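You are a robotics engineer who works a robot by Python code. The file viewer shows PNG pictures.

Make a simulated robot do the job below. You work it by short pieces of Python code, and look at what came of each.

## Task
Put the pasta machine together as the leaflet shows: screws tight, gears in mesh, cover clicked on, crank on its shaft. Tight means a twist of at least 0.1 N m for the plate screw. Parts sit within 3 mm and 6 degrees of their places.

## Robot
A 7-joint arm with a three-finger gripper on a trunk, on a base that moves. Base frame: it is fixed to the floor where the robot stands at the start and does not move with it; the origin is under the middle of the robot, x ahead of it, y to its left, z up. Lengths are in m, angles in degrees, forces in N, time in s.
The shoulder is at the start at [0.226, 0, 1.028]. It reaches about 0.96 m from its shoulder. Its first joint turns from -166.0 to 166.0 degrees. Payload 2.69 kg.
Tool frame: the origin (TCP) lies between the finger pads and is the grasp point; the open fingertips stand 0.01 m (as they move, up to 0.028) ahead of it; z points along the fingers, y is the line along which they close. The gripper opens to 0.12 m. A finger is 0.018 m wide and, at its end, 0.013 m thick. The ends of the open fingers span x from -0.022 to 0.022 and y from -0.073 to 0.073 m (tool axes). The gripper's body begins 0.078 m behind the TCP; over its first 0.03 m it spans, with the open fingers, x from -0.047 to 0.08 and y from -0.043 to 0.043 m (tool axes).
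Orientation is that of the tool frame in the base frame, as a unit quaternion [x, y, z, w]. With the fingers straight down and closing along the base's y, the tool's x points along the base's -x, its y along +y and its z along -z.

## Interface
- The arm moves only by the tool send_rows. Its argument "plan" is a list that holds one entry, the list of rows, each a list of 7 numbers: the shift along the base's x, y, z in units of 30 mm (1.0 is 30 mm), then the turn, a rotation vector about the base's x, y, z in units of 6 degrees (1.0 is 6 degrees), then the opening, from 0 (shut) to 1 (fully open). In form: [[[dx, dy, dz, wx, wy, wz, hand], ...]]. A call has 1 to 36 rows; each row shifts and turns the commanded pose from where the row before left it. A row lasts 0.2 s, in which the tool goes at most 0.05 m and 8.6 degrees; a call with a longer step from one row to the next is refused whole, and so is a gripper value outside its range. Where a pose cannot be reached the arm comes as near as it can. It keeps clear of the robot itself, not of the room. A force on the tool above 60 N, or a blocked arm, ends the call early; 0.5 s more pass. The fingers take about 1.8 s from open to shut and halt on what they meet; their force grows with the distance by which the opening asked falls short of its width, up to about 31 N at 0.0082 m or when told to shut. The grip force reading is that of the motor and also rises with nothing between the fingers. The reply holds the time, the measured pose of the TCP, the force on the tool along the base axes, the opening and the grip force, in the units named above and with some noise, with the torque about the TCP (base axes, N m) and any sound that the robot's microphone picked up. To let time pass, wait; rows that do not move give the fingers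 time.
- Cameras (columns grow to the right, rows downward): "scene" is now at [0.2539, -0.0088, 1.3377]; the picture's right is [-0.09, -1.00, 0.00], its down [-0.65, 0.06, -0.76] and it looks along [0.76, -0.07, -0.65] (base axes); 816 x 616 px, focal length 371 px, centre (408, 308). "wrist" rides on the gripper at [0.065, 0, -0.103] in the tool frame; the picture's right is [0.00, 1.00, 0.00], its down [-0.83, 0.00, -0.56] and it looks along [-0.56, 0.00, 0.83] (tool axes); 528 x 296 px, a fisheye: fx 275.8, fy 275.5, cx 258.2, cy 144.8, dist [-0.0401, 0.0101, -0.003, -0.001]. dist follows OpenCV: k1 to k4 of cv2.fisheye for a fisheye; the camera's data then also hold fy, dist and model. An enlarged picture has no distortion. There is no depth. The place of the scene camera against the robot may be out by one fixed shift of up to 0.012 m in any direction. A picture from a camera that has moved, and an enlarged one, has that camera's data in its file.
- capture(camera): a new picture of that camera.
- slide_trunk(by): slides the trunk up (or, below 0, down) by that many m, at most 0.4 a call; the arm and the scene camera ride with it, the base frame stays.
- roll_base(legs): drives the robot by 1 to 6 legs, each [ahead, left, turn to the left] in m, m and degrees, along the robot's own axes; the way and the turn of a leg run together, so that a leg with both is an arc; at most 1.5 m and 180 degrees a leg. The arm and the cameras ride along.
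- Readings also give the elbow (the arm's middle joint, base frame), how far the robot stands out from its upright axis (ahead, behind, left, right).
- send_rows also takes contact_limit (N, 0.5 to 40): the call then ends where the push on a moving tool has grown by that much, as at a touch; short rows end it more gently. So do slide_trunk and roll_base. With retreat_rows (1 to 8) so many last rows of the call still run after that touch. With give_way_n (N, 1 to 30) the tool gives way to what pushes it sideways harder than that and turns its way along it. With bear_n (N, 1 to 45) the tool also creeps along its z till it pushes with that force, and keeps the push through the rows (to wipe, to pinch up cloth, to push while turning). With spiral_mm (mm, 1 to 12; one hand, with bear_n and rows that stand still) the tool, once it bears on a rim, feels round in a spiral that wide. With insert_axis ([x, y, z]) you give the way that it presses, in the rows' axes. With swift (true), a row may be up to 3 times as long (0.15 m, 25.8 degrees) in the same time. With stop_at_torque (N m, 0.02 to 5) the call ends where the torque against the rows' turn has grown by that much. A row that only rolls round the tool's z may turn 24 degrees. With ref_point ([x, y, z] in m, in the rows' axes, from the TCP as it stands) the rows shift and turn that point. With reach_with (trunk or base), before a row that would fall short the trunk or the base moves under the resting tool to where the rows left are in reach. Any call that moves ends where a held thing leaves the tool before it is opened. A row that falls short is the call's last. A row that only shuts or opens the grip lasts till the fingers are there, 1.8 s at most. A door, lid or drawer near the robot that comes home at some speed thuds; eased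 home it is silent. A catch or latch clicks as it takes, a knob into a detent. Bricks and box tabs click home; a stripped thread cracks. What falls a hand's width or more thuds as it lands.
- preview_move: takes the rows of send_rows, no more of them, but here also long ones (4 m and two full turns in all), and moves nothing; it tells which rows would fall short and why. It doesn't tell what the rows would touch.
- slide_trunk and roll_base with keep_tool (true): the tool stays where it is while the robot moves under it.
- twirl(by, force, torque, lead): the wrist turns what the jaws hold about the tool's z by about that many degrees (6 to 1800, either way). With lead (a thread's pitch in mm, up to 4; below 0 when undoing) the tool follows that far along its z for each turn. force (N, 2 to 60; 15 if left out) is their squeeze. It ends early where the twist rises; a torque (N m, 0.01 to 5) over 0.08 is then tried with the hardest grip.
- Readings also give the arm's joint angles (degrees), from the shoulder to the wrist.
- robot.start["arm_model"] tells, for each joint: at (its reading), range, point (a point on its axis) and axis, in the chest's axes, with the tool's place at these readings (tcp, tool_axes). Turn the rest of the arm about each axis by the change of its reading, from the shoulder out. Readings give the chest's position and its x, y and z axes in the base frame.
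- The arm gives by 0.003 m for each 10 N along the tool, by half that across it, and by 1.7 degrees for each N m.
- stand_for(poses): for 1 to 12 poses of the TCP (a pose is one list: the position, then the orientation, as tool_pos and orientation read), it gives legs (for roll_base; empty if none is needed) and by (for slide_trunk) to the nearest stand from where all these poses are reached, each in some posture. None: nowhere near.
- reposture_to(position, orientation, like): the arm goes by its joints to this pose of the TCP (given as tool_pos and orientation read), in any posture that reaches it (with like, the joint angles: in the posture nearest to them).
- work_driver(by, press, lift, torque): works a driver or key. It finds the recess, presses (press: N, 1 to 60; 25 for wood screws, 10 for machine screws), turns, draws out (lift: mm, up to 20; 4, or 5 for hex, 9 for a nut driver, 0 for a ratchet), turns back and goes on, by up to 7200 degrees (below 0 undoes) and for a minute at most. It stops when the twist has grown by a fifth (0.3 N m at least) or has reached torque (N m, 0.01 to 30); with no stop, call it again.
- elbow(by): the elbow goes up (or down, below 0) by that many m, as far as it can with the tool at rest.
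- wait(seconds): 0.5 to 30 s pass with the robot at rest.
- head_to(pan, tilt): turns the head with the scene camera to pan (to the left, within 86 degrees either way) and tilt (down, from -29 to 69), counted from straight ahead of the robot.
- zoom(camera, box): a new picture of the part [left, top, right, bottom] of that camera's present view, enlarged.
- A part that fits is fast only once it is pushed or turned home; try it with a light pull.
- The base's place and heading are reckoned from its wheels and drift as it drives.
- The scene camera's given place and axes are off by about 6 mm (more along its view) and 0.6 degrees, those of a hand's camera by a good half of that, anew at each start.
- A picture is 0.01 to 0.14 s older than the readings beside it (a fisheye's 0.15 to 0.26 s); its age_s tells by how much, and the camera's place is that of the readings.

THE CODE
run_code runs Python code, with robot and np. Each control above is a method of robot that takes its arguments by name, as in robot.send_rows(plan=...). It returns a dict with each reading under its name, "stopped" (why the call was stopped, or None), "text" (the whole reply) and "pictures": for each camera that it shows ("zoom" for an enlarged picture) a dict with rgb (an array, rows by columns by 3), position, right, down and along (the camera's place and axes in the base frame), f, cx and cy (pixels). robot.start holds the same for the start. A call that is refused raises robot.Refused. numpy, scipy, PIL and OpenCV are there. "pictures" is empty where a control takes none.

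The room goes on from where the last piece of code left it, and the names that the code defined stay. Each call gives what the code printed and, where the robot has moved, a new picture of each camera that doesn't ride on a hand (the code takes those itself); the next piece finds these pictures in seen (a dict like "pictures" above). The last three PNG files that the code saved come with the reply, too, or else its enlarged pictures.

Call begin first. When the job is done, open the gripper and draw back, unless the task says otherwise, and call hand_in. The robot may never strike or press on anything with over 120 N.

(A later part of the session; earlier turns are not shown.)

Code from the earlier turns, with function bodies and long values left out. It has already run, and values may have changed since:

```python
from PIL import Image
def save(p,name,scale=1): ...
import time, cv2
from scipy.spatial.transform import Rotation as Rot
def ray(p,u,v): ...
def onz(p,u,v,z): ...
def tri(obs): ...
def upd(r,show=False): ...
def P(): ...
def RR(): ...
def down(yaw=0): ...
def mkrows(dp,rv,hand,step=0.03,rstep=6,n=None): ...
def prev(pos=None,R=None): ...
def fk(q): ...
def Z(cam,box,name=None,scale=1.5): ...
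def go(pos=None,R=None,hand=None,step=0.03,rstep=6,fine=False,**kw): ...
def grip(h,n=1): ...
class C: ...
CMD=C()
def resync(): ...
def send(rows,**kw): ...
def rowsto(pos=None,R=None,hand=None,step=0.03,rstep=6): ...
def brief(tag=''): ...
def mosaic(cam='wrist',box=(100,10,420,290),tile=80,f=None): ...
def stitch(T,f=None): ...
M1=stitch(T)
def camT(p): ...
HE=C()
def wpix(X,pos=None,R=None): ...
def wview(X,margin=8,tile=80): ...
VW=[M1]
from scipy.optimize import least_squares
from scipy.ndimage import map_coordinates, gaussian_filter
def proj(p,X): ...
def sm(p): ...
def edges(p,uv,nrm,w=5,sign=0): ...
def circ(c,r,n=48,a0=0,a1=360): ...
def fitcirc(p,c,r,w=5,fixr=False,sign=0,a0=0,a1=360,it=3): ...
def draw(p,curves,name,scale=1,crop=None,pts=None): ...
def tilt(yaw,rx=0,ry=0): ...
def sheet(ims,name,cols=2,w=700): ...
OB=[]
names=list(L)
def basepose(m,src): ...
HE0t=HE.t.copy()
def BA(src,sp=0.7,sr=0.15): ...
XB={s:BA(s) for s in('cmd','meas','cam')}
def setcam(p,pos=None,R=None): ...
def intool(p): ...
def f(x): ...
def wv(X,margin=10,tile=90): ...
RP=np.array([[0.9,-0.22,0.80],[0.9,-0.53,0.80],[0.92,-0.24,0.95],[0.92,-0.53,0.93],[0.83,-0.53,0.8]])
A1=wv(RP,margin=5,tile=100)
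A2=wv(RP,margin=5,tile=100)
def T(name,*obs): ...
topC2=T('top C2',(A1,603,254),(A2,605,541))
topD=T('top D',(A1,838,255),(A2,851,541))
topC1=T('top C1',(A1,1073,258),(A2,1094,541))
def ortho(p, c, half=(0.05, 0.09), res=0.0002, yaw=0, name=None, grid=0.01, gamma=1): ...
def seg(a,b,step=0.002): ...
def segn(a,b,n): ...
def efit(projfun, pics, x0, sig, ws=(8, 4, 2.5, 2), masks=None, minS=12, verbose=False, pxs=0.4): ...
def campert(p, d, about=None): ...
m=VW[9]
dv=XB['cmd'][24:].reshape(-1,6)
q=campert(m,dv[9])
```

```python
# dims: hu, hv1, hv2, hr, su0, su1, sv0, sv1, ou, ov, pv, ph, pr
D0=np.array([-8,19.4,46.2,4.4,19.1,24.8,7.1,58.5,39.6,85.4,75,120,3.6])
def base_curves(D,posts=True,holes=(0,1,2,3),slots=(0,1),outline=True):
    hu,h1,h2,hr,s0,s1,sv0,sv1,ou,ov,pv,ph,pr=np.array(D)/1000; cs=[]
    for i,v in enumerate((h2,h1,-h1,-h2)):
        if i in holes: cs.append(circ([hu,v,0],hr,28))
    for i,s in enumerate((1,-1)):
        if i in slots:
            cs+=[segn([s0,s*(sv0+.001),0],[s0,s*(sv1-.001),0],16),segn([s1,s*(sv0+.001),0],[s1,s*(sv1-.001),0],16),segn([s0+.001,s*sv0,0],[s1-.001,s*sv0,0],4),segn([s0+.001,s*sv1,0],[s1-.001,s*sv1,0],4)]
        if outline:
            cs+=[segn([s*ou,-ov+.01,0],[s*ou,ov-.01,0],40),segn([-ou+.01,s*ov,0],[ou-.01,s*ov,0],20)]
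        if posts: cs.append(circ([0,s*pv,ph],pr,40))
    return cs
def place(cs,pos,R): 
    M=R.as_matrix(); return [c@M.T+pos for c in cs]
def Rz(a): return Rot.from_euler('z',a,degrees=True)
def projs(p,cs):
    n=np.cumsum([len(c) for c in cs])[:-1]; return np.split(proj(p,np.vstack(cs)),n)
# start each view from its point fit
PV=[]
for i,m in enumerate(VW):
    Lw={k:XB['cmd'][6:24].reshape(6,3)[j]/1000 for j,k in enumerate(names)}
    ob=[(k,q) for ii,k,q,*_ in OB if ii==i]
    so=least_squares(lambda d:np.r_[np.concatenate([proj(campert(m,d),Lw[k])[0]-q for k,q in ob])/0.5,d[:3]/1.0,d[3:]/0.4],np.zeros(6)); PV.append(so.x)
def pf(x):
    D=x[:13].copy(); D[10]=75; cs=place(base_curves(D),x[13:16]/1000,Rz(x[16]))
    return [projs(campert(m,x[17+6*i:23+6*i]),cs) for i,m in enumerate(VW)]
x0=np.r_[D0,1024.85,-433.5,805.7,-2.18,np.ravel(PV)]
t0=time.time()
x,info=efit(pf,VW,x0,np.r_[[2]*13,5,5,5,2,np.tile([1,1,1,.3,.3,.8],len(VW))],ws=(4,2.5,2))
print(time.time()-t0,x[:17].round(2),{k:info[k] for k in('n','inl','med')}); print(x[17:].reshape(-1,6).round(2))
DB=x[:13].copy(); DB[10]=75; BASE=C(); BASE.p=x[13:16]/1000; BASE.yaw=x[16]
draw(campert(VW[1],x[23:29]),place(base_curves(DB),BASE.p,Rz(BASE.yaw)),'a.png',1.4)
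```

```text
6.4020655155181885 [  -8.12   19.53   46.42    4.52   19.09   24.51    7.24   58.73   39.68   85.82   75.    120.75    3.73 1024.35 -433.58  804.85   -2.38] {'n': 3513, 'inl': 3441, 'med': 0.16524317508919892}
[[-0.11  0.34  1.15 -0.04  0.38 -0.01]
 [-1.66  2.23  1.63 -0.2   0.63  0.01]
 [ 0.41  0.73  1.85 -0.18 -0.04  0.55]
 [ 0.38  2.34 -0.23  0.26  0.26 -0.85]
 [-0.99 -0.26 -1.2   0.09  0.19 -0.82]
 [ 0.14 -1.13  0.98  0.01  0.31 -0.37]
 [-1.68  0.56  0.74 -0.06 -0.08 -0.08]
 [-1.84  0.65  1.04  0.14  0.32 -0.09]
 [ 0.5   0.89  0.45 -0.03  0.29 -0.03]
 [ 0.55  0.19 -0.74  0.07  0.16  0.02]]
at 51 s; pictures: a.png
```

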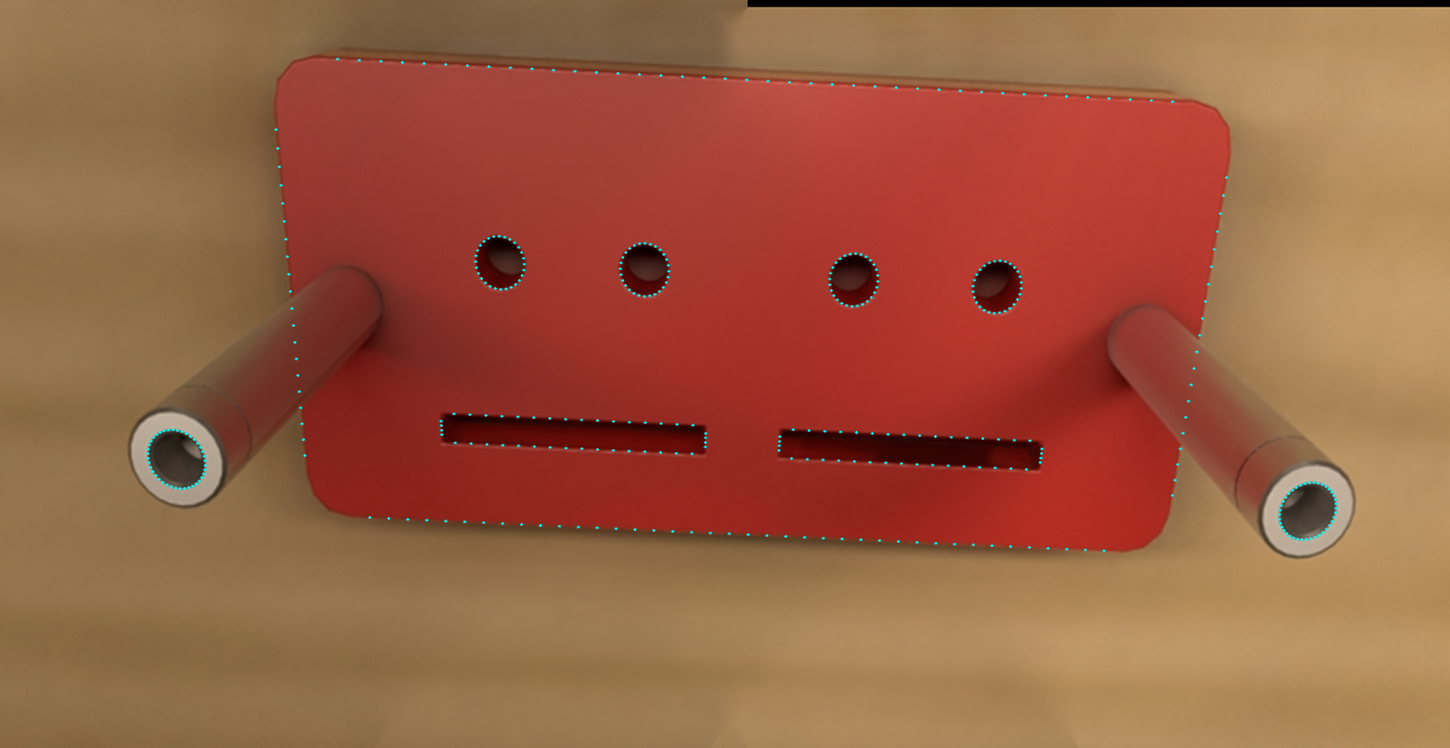

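```python
def coarse(p,cs2,rng=30,cap=40):
    g=sm(p); gx=np.gradient(g,axis=1); gy=np.gradient(g,axis=0)
    uv=np.vstack(cs2); tg=np.vstack([np.gradient(c,axis=0) for c in cs2]); n=np.c_[-tg[:,1],tg[:,0]]; n/=np.linalg.norm(n,axis=1)[:,None]+1e-12
    H,W=g.shape[:2]; best=(-1,0,0); U=np.floor(uv).astype(int)
    for dy in range(-rng,rng+1):
        for dx in range(-rng,rng+1):
            x=U[:,0]+dx; y=U[:,1]+dy; ok=(x>=0)&(x<W)&(y>=0)&(y<H)
            s=np.minimum(np.linalg.norm(gx[y[ok],x[ok]]*n[ok,:1]+gy[y[ok],x[ok]]*n[ok,1:],axis=1),cap/2).sum()
            if s>best[0]: best=(s,dx,dy)
    return np.array(best[1:],float)
def redmask(p,e,n):
    g=sm(p); out=np.zeros(len(e),bool)
    for s in(-4,4):
        q=e+s*n; v=np.stack([map_coordinates(g[...,c],[q[:,1]-.5,q[:,0]-.5],order=1,mode='nearest') for c in range(3)],-1)
        out|=(v[:,0]>1.7*v[:,1])&(v[:,0]>50)
    return out
def anchor(p,cs=None,mask=None,rng=25,name=None,sig=(1.5,1.5,1.5,.3,.3,.9),ws=(7,4,2.5,2),scale=1):
    if cs is None: cs=place(base_curves(DB),BASE.p,Rz(BASE.yaw))
    c2=projs(p,cs); sh=coarse(p,c2,rng); X=np.vstack(cs); uv=np.vstack(c2); H,W=p['rgb'].shape[:2]
    ins=(uv[:,0]>0)&(uv[:,0]<W)&(uv[:,1]>0)&(uv[:,1]<H); X=X[ins][::5]; uv=uv[ins][::5]
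    so=least_squares(lambda d:np.r_[(proj(campert(p,d),X)-uv-sh).ravel()/np.sqrt(len(X))/1.0,d/np.array(sig)],np.zeros(6))
    d0=so.x
    def pf(x): return [projs(campert(p,x+d0),cs)]
    # prior centred on zero
    x,info=efit2(lambda x:[projs(campert(p,x),cs)],[p],d0,np.zeros(6),sig,ws=ws,masks=[mask])
    q=campert(p,x); q['d']=x
    print('anchor d',x.round(2),'shift',sh,'inl',info['inl'],'/',info['n'],'med',round(info['med'],2))
    if name: draw(q,cs,name,scale)
    return q
import inspect
def efit2(projfun,pics,xi,x0,sig,ws=(8,4,2.5,2),masks=None,minS=12,pxs=0.4):
    x0=np.array(x0,float); x=np.array(xi,float); sig=np.array(sig,float)
    for w in ws:
        cur=projfun(x); data=[]
        for vi,(p,cs) in enumerate(zip(pics,cur)):
            uv=np.vstack(cs); tg=np.vstack([np.gradient(c,axis=0) for c in cs]); n=np.c_[-tg[:,1],tg[:,0]]; n/=np.linalg.norm(n,axis=1)[:,None]+1e-12
            H,W=p['rgb'].shape[:2]
            e,s=edges(p,uv,n,w)
            ok=(s>minS)&(uv[:,0]>w)&(uv[:,0]<W-w)&(uv[:,1]>w)&(uv[:,1]<H-w)
            if masks is not None and masks[vi] is not None: ok&=masks[vi](p,e,n)
            data.append((e,n,ok))
        def res(x): return np.concatenate([(((np.vstack(cs)-e)*n).sum(1))[ok] for cs,(e,n,ok) in zip(projfun(x),data)])
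        sc=max(pxs,w/4)
        for it in range(6):
            r=res(x); J=np.stack([(res(x+np.eye(len(x))[i]*1e-3)-r)/1e-3 for i in range(len(x))],1)
            wt=0.25/sc**2/(1+(r/sc)**2)
            A=(J*wt[:,None]).T@J+np.diag(1/sig**2); dx=-np.linalg.solve(A,J.T@(wt*r)+(x-x0)/sig**2); x=x+dx
            if abs(dx).max()<2e-3: break
    r=res(x)
    return x,dict(n=len(r),inl=int((abs(r)<1).sum()),med=float(np.median(abs(r))) if len(r) else -1,sd=np.sqrt(np.diag(np.linalg.inv(A))),data=data)
A1a=anchor(A1,name='a.png'); A2a=anchor(A2,name='b.png')
tipC2=T('tip C2',(A1a,595,275),(A2a,597,600))
tipD=T('tip D',(A1a,858,299),(A2a,871,652))
tipC1=T('tip C1',(A1a,1102,280),(A2a,1122,603))
topC2=T('top C2',(A1a,603,254),(A2a,605,541))
topD=T('top D',(A1a,838,255),(A2a,851,541))
topC1=T('top C1',(A1a,1073,258),(A2a,1094,541))
T('scr far top a',(A1a,199,267),(A2a,182,551)); T('scr far top b',(A1a,389,269),(A2a,383,552))
T('scr far bot a',(A1a,324,175),(A2a,306,332)); T('scr far bot b',(A1a,472,176),(A2a,464,333))
T('gear',(A1a,947,36),(A2a,969,216))
for m in (A1a,A2a):
    for X in (topC2,topD,topC1): 
        c,r,e=fitcirc(m,X,0.0122,w=5); print((c*1000).round(1),round(r*1000,2),round(e,3))
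```

```text
anchor d [-0.67 -0.33 -0.36 -0.28  0.23  0.19] shift [4. 4.] inl 241 / 244 med 0.14
anchor d [ 1.91  1.18  0.97  0.16 -0.15  0.05] shift [-6. -8.] inl 170 / 182 med 0.31
tip C2 [ 917.5 -401.1  948.5] [0.17, 0.17]
tip D [ 918.5 -341.   966.5] [0.26, 0.26]
tip C1 [ 917.6 -282.   949.5] [0.15, 0.15]
top C2 [ 917.4 -401.1  923.7] [0.13, 0.13]
top D [ 917.2 -341.3  924. ] [0.09, 0.09]
top C1 [ 917.7 -281.4  923.2] [0.01, 0.01]
scr far top a [ 921.5 -505.6  921.8] [0.31, 0.31]
scr far top b [ 921.7 -456.4  922.1] [0.01, 0.01]
scr far bot a [ 914.7 -507.1  801.6] [0.04, 0.04]
scr far bot b [ 914.6 -455.6  802.5] [0.0, 0.0]
gear [ 872.4 -298.6  813.7] [0.19, 0.19]
[ 917.7 -401.1  923.7] 12.26 0.023
[ 917.3 -341.4  924. ] 11.98 0.066
[ 917.9 -281.2  923.2] 12.24 0.028
[ 917.8 -401.3  923.7] 12.39 0.075
[ 917.6 -341.2  924. ] 12.49 0.032
[ 918.2 -281.   923.2] 12.78 0.025
at 51 s; pictures: a.png, b.png
```

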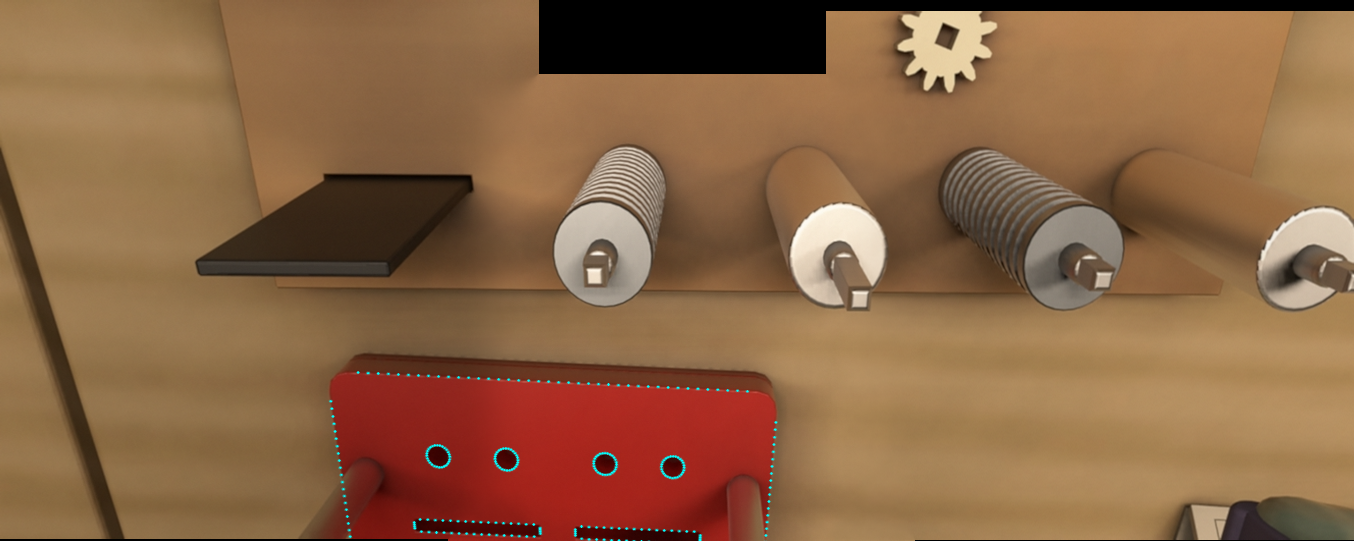

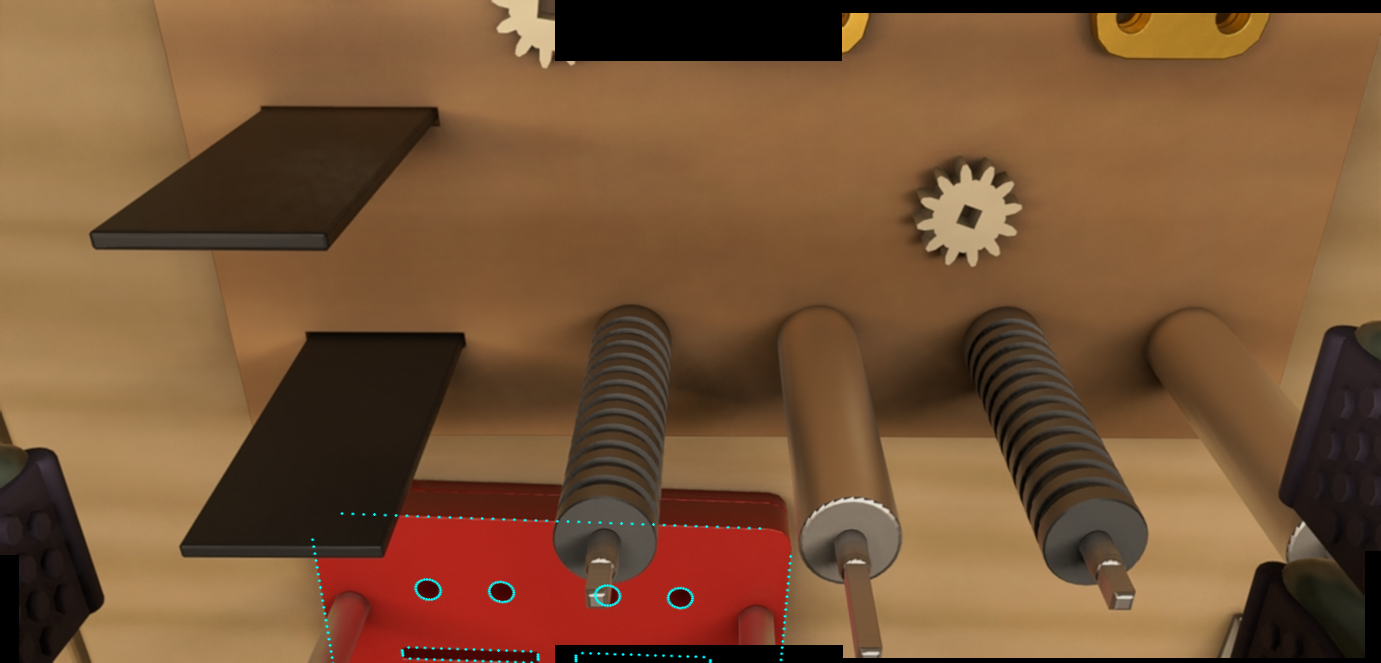

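```python
def mm(x): return (np.array(x)*1000).round(1)
def Bw(u,v,z=0): return BASE.p+Rz(BASE.yaw).apply(np.array([u,v,z])/1000)
go([0.9176,-0.3413,1.07],down(90),hand=0.42); 
go([0.9176,-0.3413,1.005]); brief()
X=np.array([0.9176,-0.3413,0.9235])
m=wv(X,tile=70)
def cfit(m,X,r,name=None,rng=25,fixr=True,scale=1.5,w=4):
    sh=coarse(m,[proj(m,circ(X,r,64))],rng); X=onz(m,*(proj(m,X)[0]+sh),X[2])
    c,rr,e=fitcirc(m,X,r,w=w,fixr=fixr); print('circle',mm(c),round(rr*1000,2),round(e,3))
    if name: draw(m,[circ(c,rr,64)],name,scale)
    return c,rr
c,rr=cfit(m,X,0.0122,'a.png',fixr=False,scale=2)
```

```text
t 55.3 pos [ 0.9185 -0.3436  1.0039] d_mm [ 0.9 -2.3 -1.1] rpy [-0.08  0.08 89.84] F [-0.7, 0.3, 0.2] T [0.0, -0.04, 0.02] w 0.0503 0.1 J [-48.5, 113.8, 76.9, 102.5, -116.1, -96.5, -147.9] 
circle [ 915.2 -339.8  923.5] 12.29 0.058
at 55 s; pictures: scene, a.png
```

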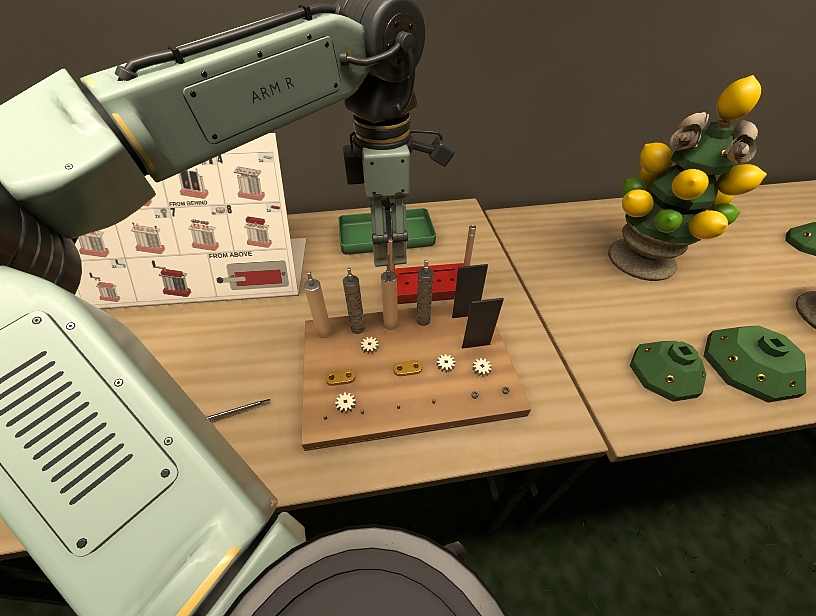

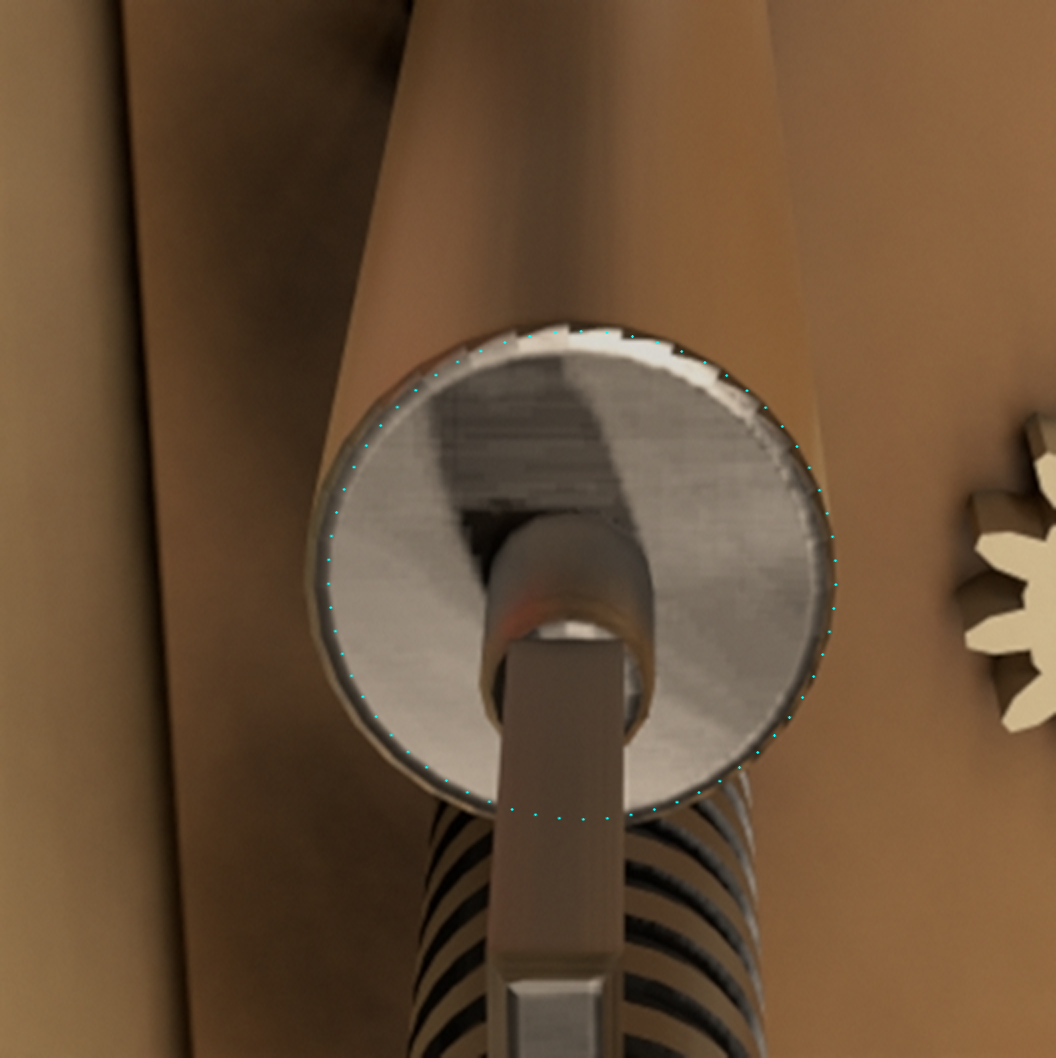

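```python
c,rr,e=fitcirc(m,c+[0.0005,0,0],0.0118,w=5,sign=-1); print(mm(c),rr,e)
go([c[0],c[1],0.96],step=0.02); go([c[0],c[1],0.917],step=0.01,contact_limit=5); brief()
m=wv([c,c+[0,0,-0.06],c+[0,0,0.045]],tile=100,margin=25)
X=c.copy(); X[2]=0.9235
c2,rr=cfit(m,X,0.0118,'a.png',fixr=False,scale=1.2); print(mm(c2-CMD.p))
```

```text
[ 915.5 -339.8  923.5] 0.012055926010146201 0.0980031786833333
 t 58.5 pos [ 0.915  -0.3406  0.9178] d_mm [-0.5 -0.8  0.8] rpy [-0.08  0.08 89.84] F [0.9, 0.8, 0.7] T [0.02, 0.02, 0.0] w 0.0503 0.0 J [-49.4, 108.0, 83.9, 109.6, -108.8, -89.4, -150.6] 
circle [ 917.5 -340.5  923.5] 11.69 0.022
[ 2.  -0.7  6.5]
at 58 s; pictures: scene, a.png
```

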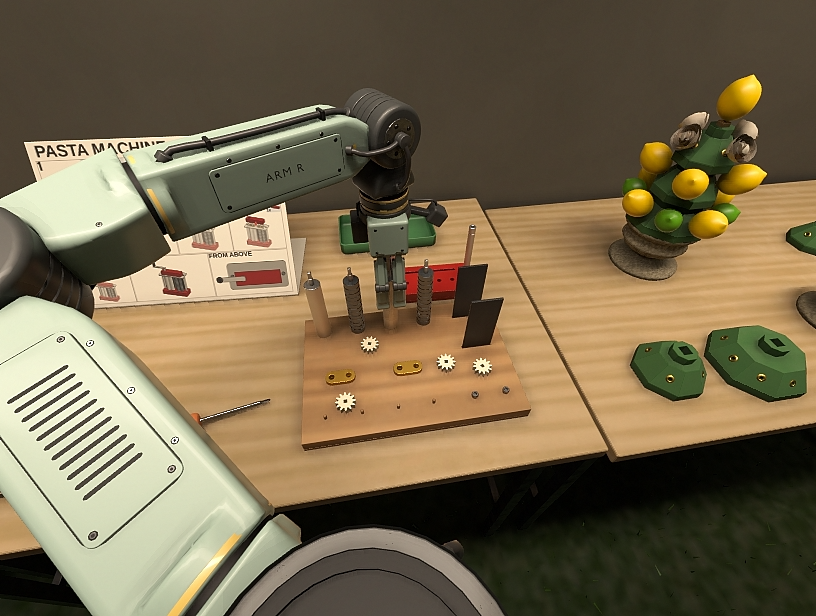

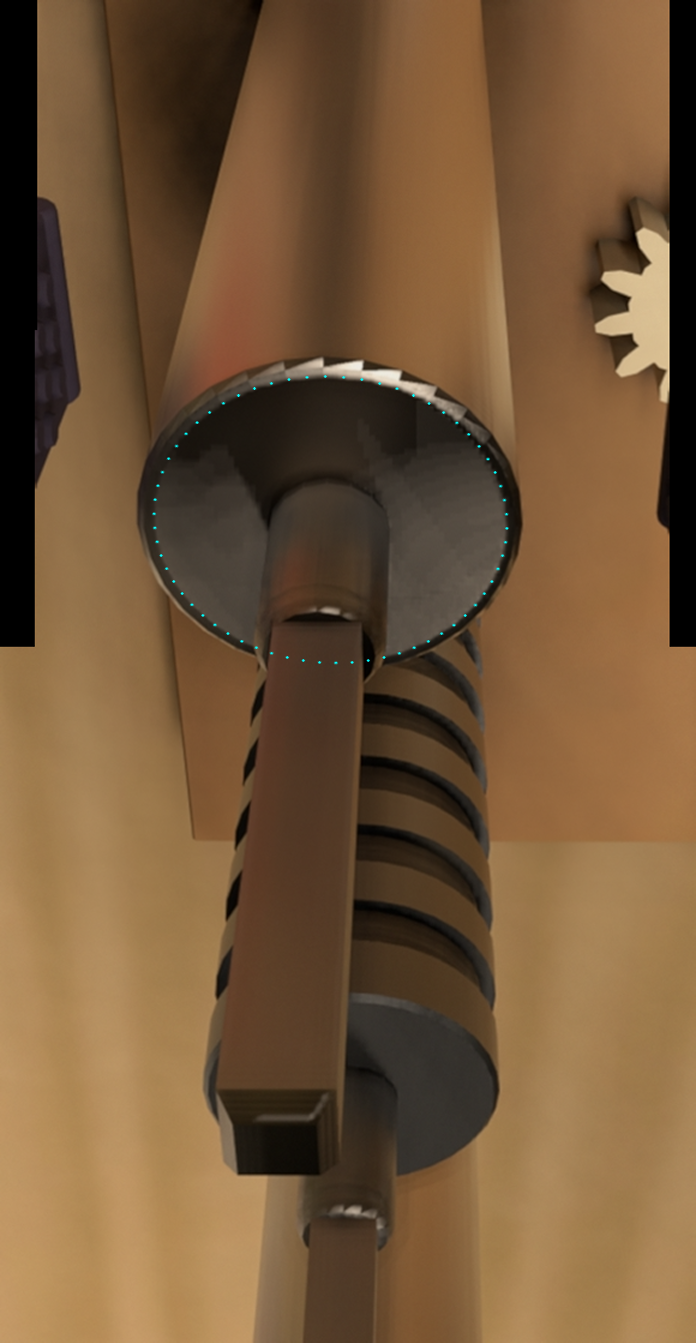

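```python
go(CMD.p+[0.0022,-0.0007,0]); 
m=wv(c2,tile=100); c2,rr=cfit(m,c2,0.0117,None,fixr=False); print(mm(c2-CMD.p))
grip(0.24); brief(); grip(0.0); upd(robot.wait(seconds=0.6)); brief()
go(CMD.p+[0,0,0.045],step=0.006); upd(robot.wait(seconds=1)); brief()
Zs=Z('scene',[350,260,440,340],'a.png',1.2)
m=wv([CMD.p+[0,0,0.01],CMD.p+[0,0,-0.13]],tile=100,margin=30); save(m,'b.png',1.3); HELD=m
```

```text
circle [ 917.8 -340.9  923.5] 11.7 0.021
[ 0.1 -0.4  6.5]
  NOTE: ['mean force: [-0.02, -0.08, -0.04]']
 t 59.9 pos [ 0.9183 -0.3424  0.9149] d_mm [ 0.6 -1.9 -2.1] rpy [-0.08  0.08 89.84] F [0.8, 0.8, 0.3] T [-0.03, -0.01, -0.03] w 0.0286 0.1 J [-49.0, 107.9, 84.1, 109.0, -108.7, -89.5, -150.4] 
  NOTE: ['mean force: [-0.19, 0.11, -0.11]']
 t 61.3 pos [ 0.9183 -0.3424  0.9149] d_mm [ 0.6 -1.9 -2.1] rpy [-0.08  0.08 89.84] F [0.5, -0.5, -0.4] T [0.01, -0.01, 0.0] w 0.0247 30.9 J [-49.0, 107.9, 84.1, 109.1, -108.7, -89.5, -150.4] 
 t 64.4 pos [ 0.9165 -0.3425  0.9604] d_mm [-1.2 -2.  -1.6] rpy [-0.08  0.08 89.84] F [-0.6, 0.9, -1.8] T [0.0, 0.0, 0.0] w 0.0247 30.6 J [-48.8, 110.9, 80.2, 106.2, -112.7, -93.0, -149.3]
at 64 s; pictures: scene, a.png, b.png
```

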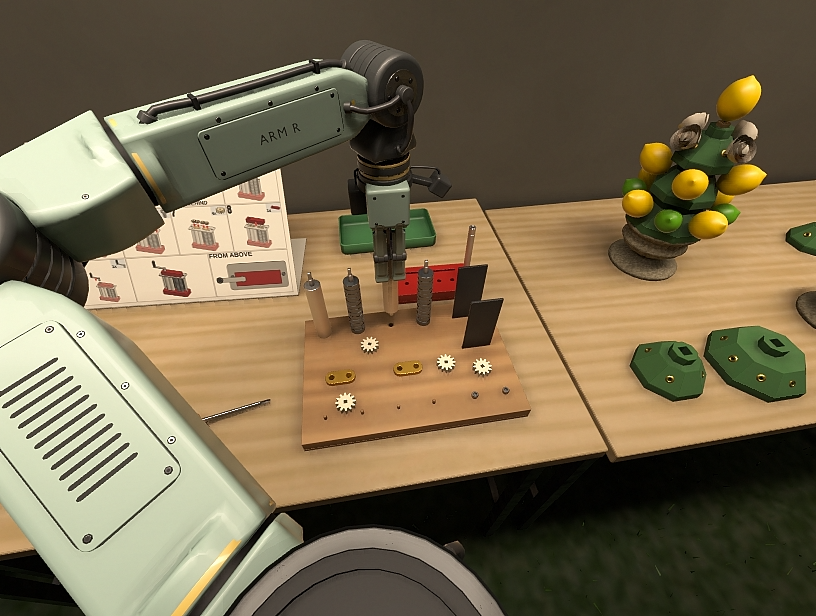

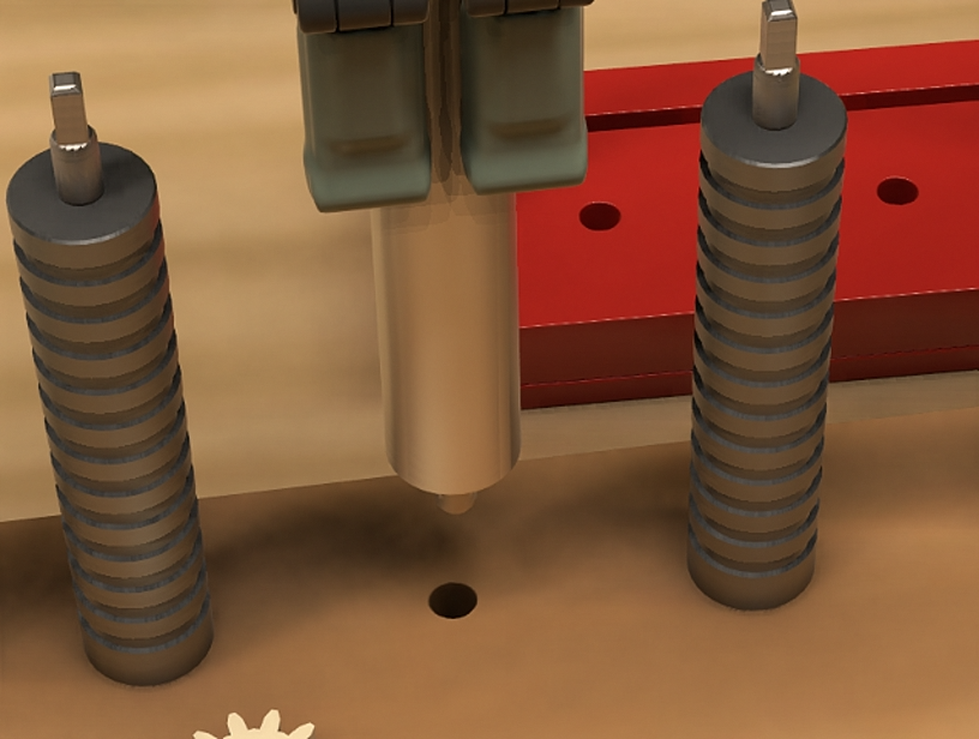

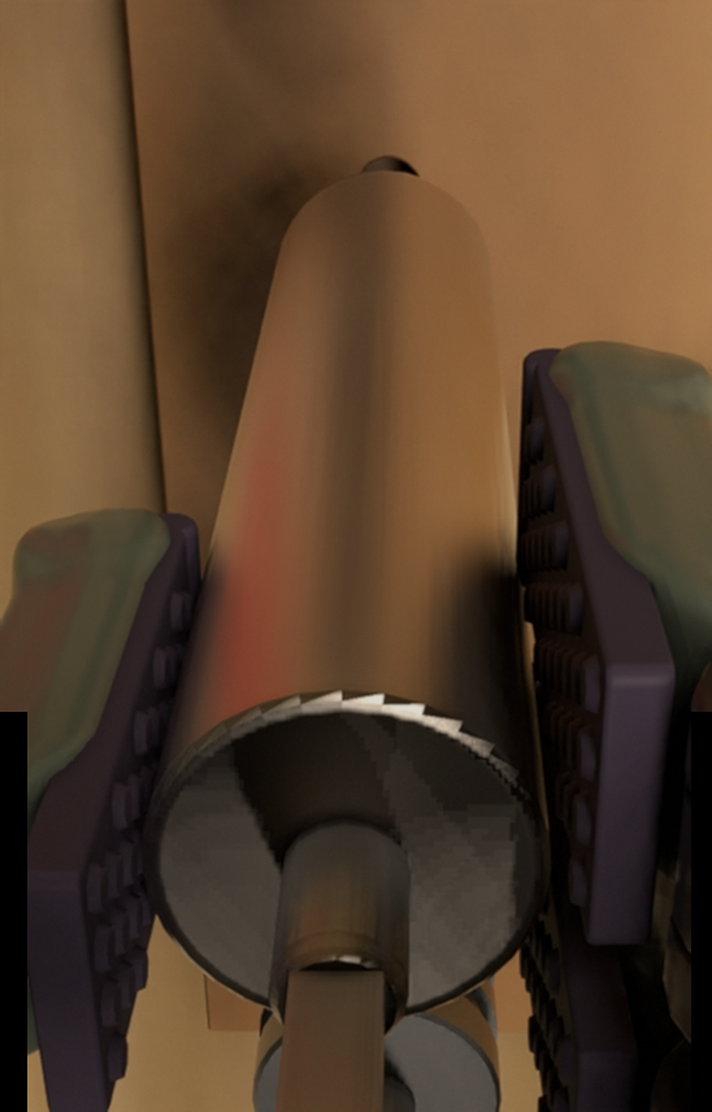

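```python
HV=[46.42,19.53,-19.53,-46.42]
def Hw(i,z=0): return Bw(-8.12,HV[i],z)
h=Hw(0)
go([0.965,-0.345,0.965],step=0.015); go([0.975,h[1],0.965],down(87.6),step=0.015); go([h[0],h[1],0.965],step=0.015); go([h[0],h[1],0.942],step=0.008,contact_limit=4); brief()
def lookbase(name='a.png'):
    m=setcam(stitch(mosaic('wrist',(170,0,350,180),90)))
    return m
m=lookbase(); ma=anchor(m,mask=redmask,name='a.png',scale=1.2)
Zs=Z('scene',[365,250,445,320],'b.png',1.2)
```

```text
t 70.4 pos [ 1.0159 -0.3865  0.9421] d_mm [-2.3  0.4  0.1] rpy [ 0.08 -0.08 87.73] F [-0.4, 0.2, -1.9] T [0.02, 0.03, 0.01] w 0.0247 30.9 J [-32.3, 108.3, 88.0, 83.6, -108.0, -93.9, -139.6] 
anchor d [-0.88 -0.65 -0.69 -0.02  0.21  0.02] shift [-9.  6.] inl 95 / 113 med 0.31
at 70 s; pictures: scene, a.png, b.png
```

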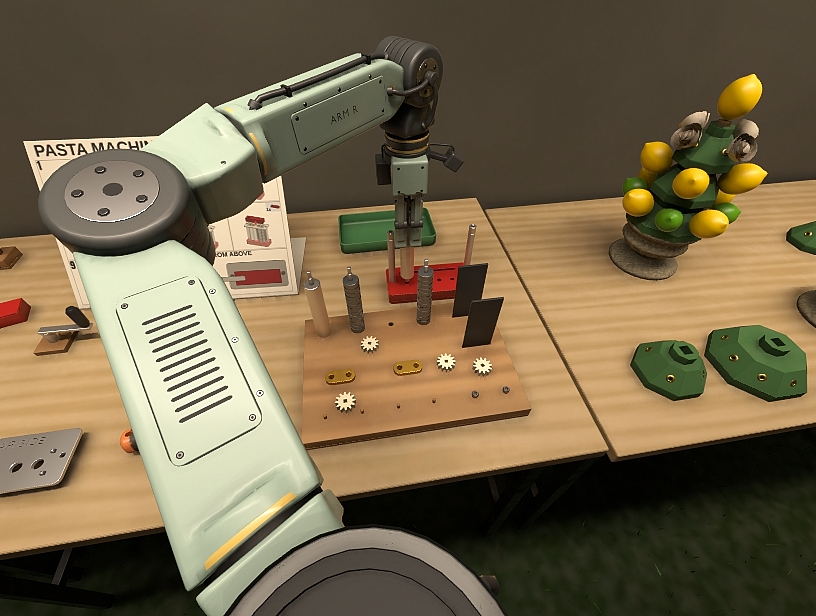

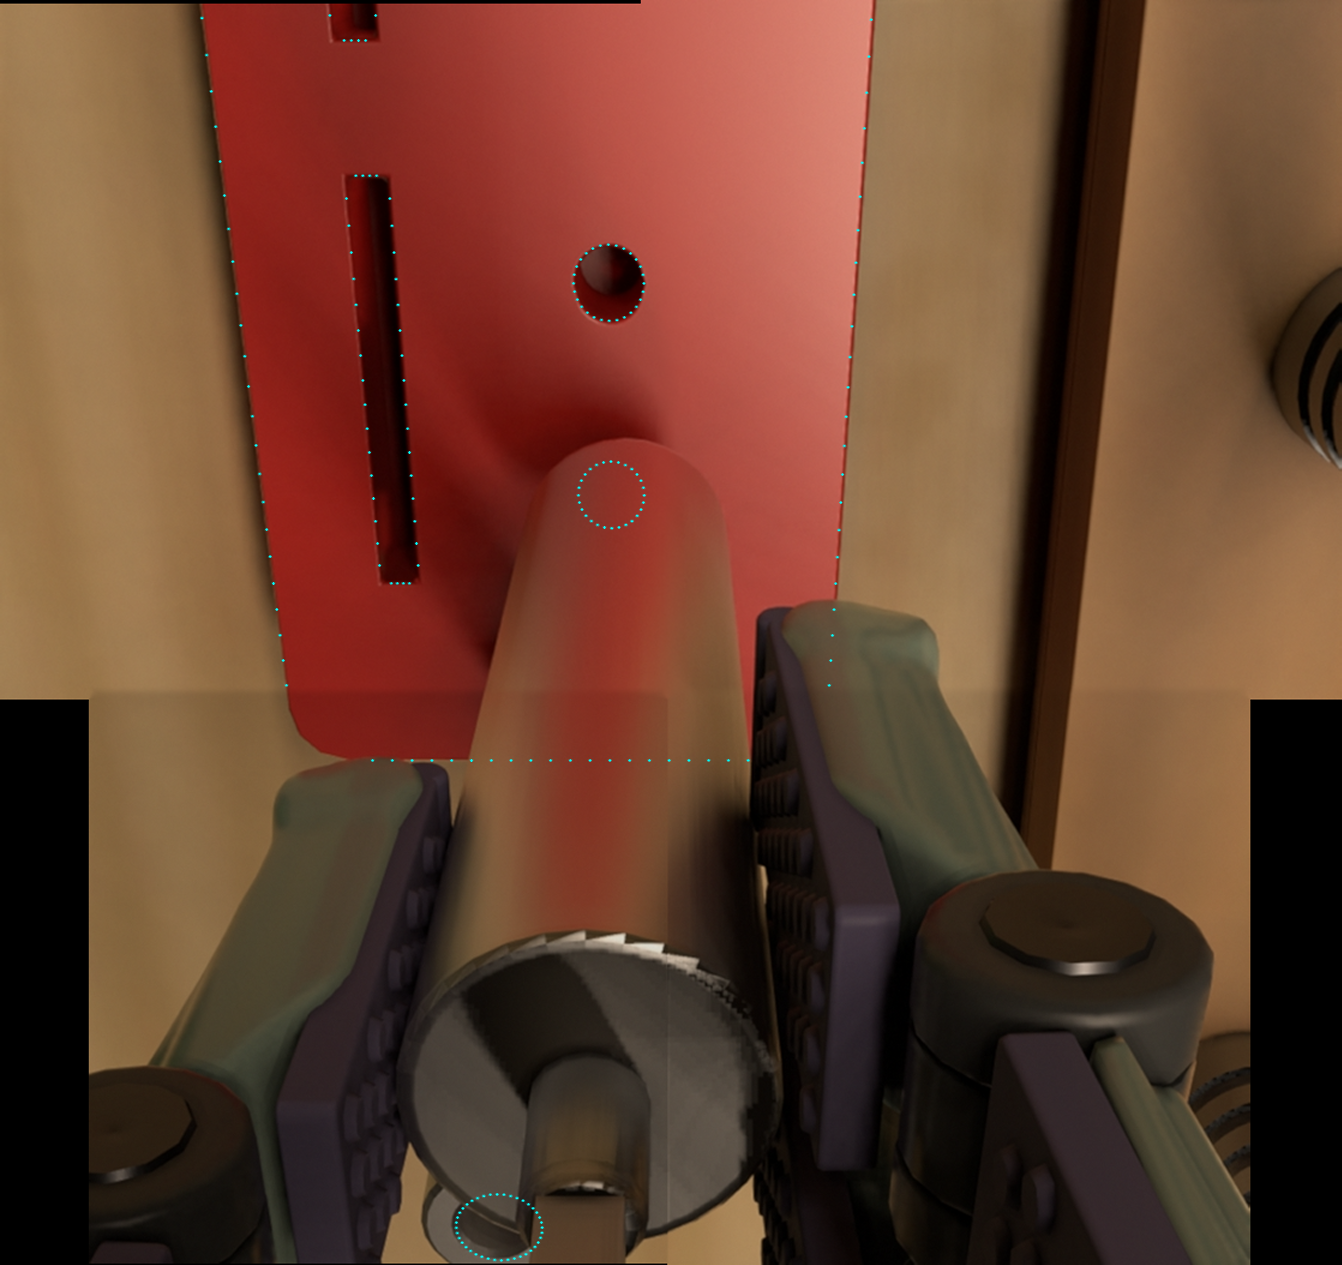

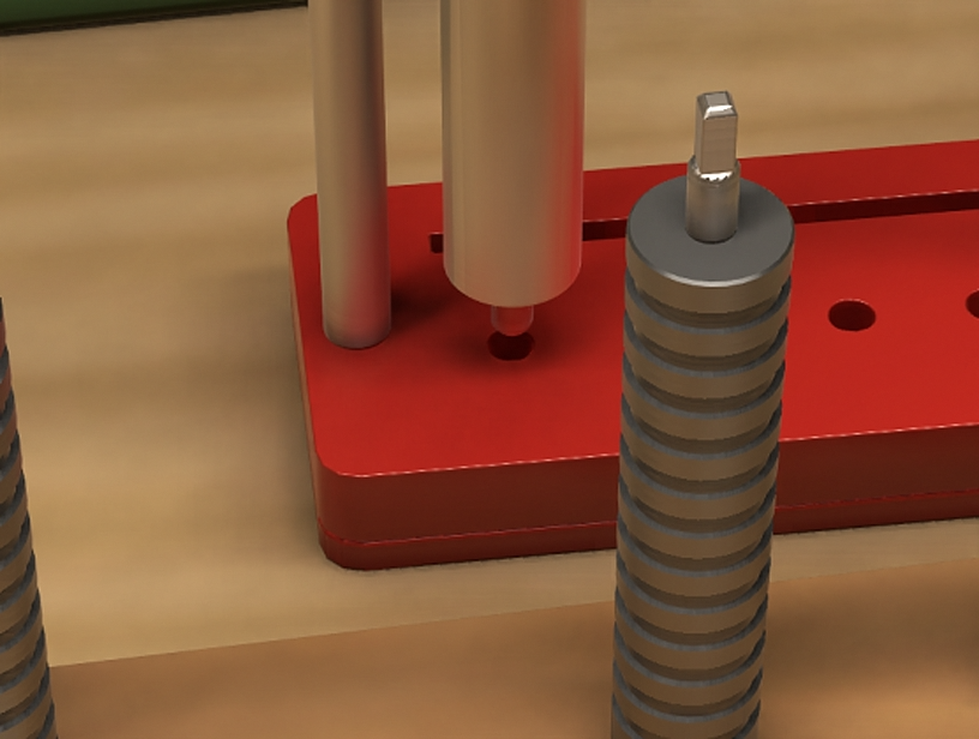

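```python
RL=0.1175; RAD=0.0127
def roller_curves(p,top,bot,sil=True,rtop=0.0117,srange=(0.3,0.98)):
    o=np.array(p['position']); ax=(bot-top)/np.linalg.norm(bot-top)
    e1=(o-top)-ax*((o-top)@ax); dist=np.linalg.norm(e1); e1/=dist; e2=np.cross(ax,e1)
    def arc(c,r,a0,a1,n): t=np.radians(np.linspace(a0,a1,n)); return c+r*(np.outer(np.cos(t),e1)+np.outer(np.sin(t),e2))
    cs=[arc(top,rtop,-130,130,50),arc(bot,RAD,-70,70,40)]
    if sil:
        a=np.arccos(RAD/dist)
        for s in(1,-1):
            off=RAD*(np.cos(a)*e1+s*np.sin(a)*e2); cs.append(segn(top+(bot-top)*srange[0]+off,top+(bot-top)*srange[1]+off,30))
    return cs
def fitroller(ma,name='a.png',sil=True,x0=None,minS=5):
    tp=CMD.p+ma['d'][:3]/1000; 
    if x0 is None: x0=np.r_[tp*1000+[0,0,6.5],tp[:2]*1000,RL*1000]
    def mk(x): top=x[:3]/1000; return top,np.r_[x[3:5]/1000,top[2]-x[5]/1000]
    x,info=efit2(lambda x:[projs(ma,roller_curves(ma,*mk(x),sil))],[ma],x0,x0,[2,2,2,3,3,1.0],ws=(12,8,4,2.5),minS=minS)
    top,bot=mk(x); print('top',mm(top),'bot',mm(bot),'L',x[5].round(1),info['inl'],info['n'],info['sd'].round(2))
    draw(ma,roller_curves(ma,top,bot,sil),name,1.1)
    return top,bot
top,bot=fitroller(ma); pin=bot+(bot-top)/RL*0.014
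print('pin-hole',mm(pin-Hw(0)),'tilt',np.degrees((top-bot)[:2]/RL))
```

```text
top [1016.9 -388.5  948.8] bot [1016.  -388.1  830.9] L 117.9 100 127 [0.05 0.14 0.24 0.04 0.15 0.66]
pin-hole [-2.2 -1.2 12. ] tilt [ 0.426  -0.1953]
at 70 s; pictures: a.png
```

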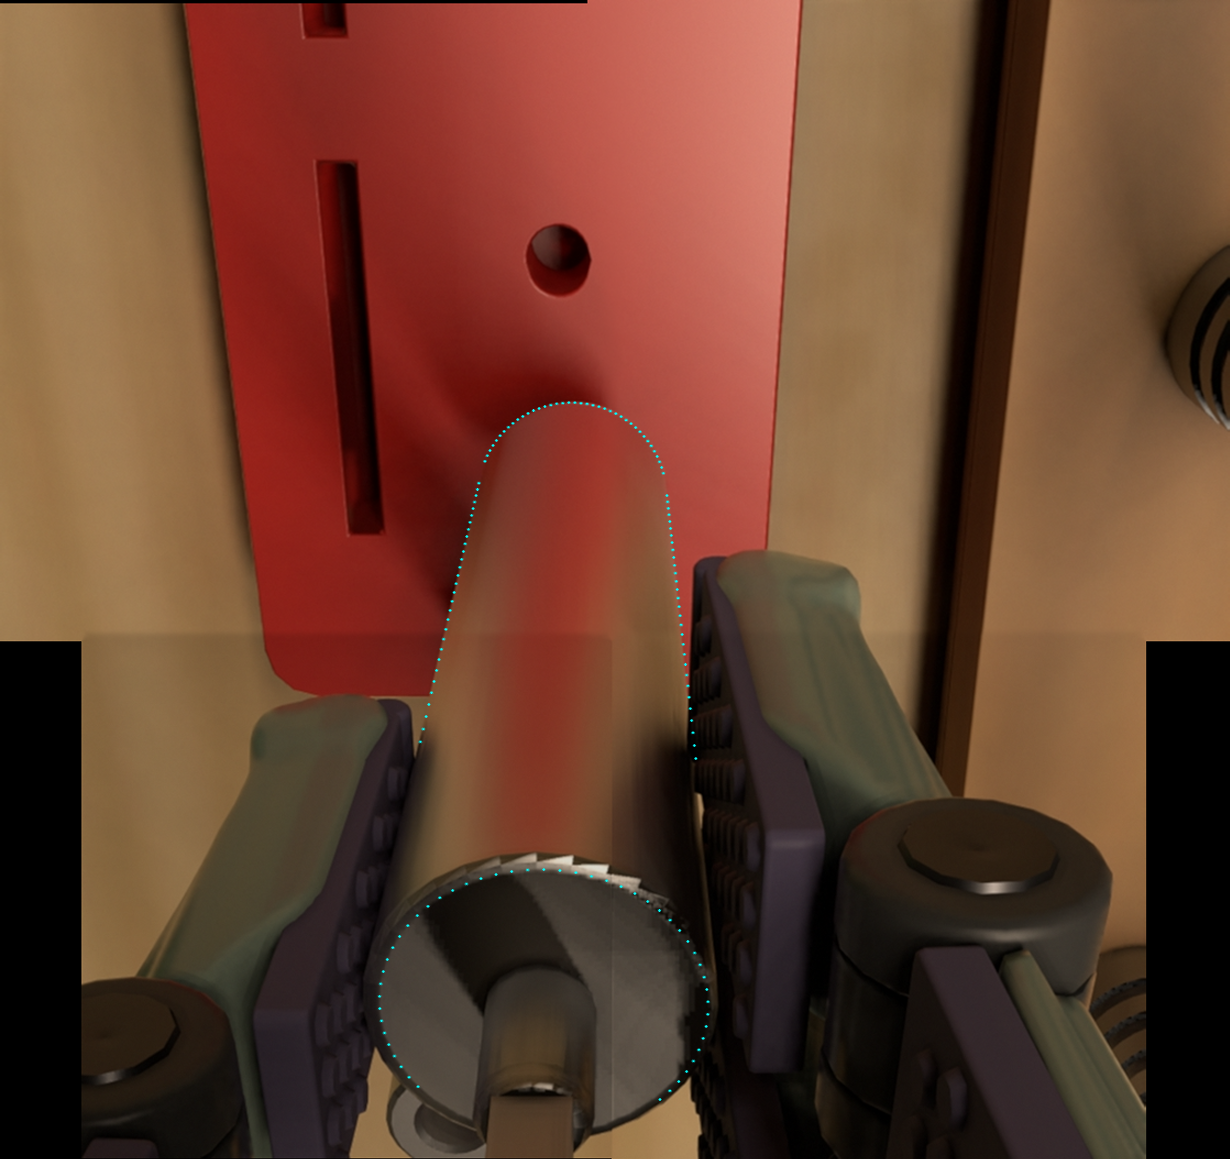

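```python
def check_roller(i,sil=True):
    m=lookbase(); ma=anchor(m,mask=redmask); top,bot=fitroller(ma,sil=sil); pin=bot+(bot-top)/RL*0.014
    e=pin-Hw(i); print('pin-hole',mm(e),'tilt',np.degrees((top-bot)[:2]/RL).round(2)); return e
go(CMD.p+[0.0022,0.0012,-0.007],step=0.004,contact_limit=3); brief()
e=check_roller(0)
Zs=Z('scene',[375,255,435,305],'b.png',1.2)
```

```text
t 71.2 pos [ 1.0204 -0.3871  0.9352] d_mm [ 0.  -1.4  0.2] rpy [ 0.08 -0.08 87.73] F [0.3, -0.3, -1.4] T [-0.03, -0.01, 0.03] w 0.0247 31.4 J [-32.1, 107.7, 88.4, 83.2, -107.4, -93.6, -139.3] 
anchor d [-0.92 -0.1   1.81  0.05  0.18  0.06] shift [-7. -2.] inl 90 / 107 med 0.29
top [1019.1 -386.6  944.1] bot [1018.2 -386.2  826.1] L 118.0 89 120 [0.04 0.13 0.23 0.05 0.16 0.67]
pin-hole [-0.   0.7  7.1] tilt [ 0.43 -0.23]
at 71 s; pictures: scene, a.png, b.png
```

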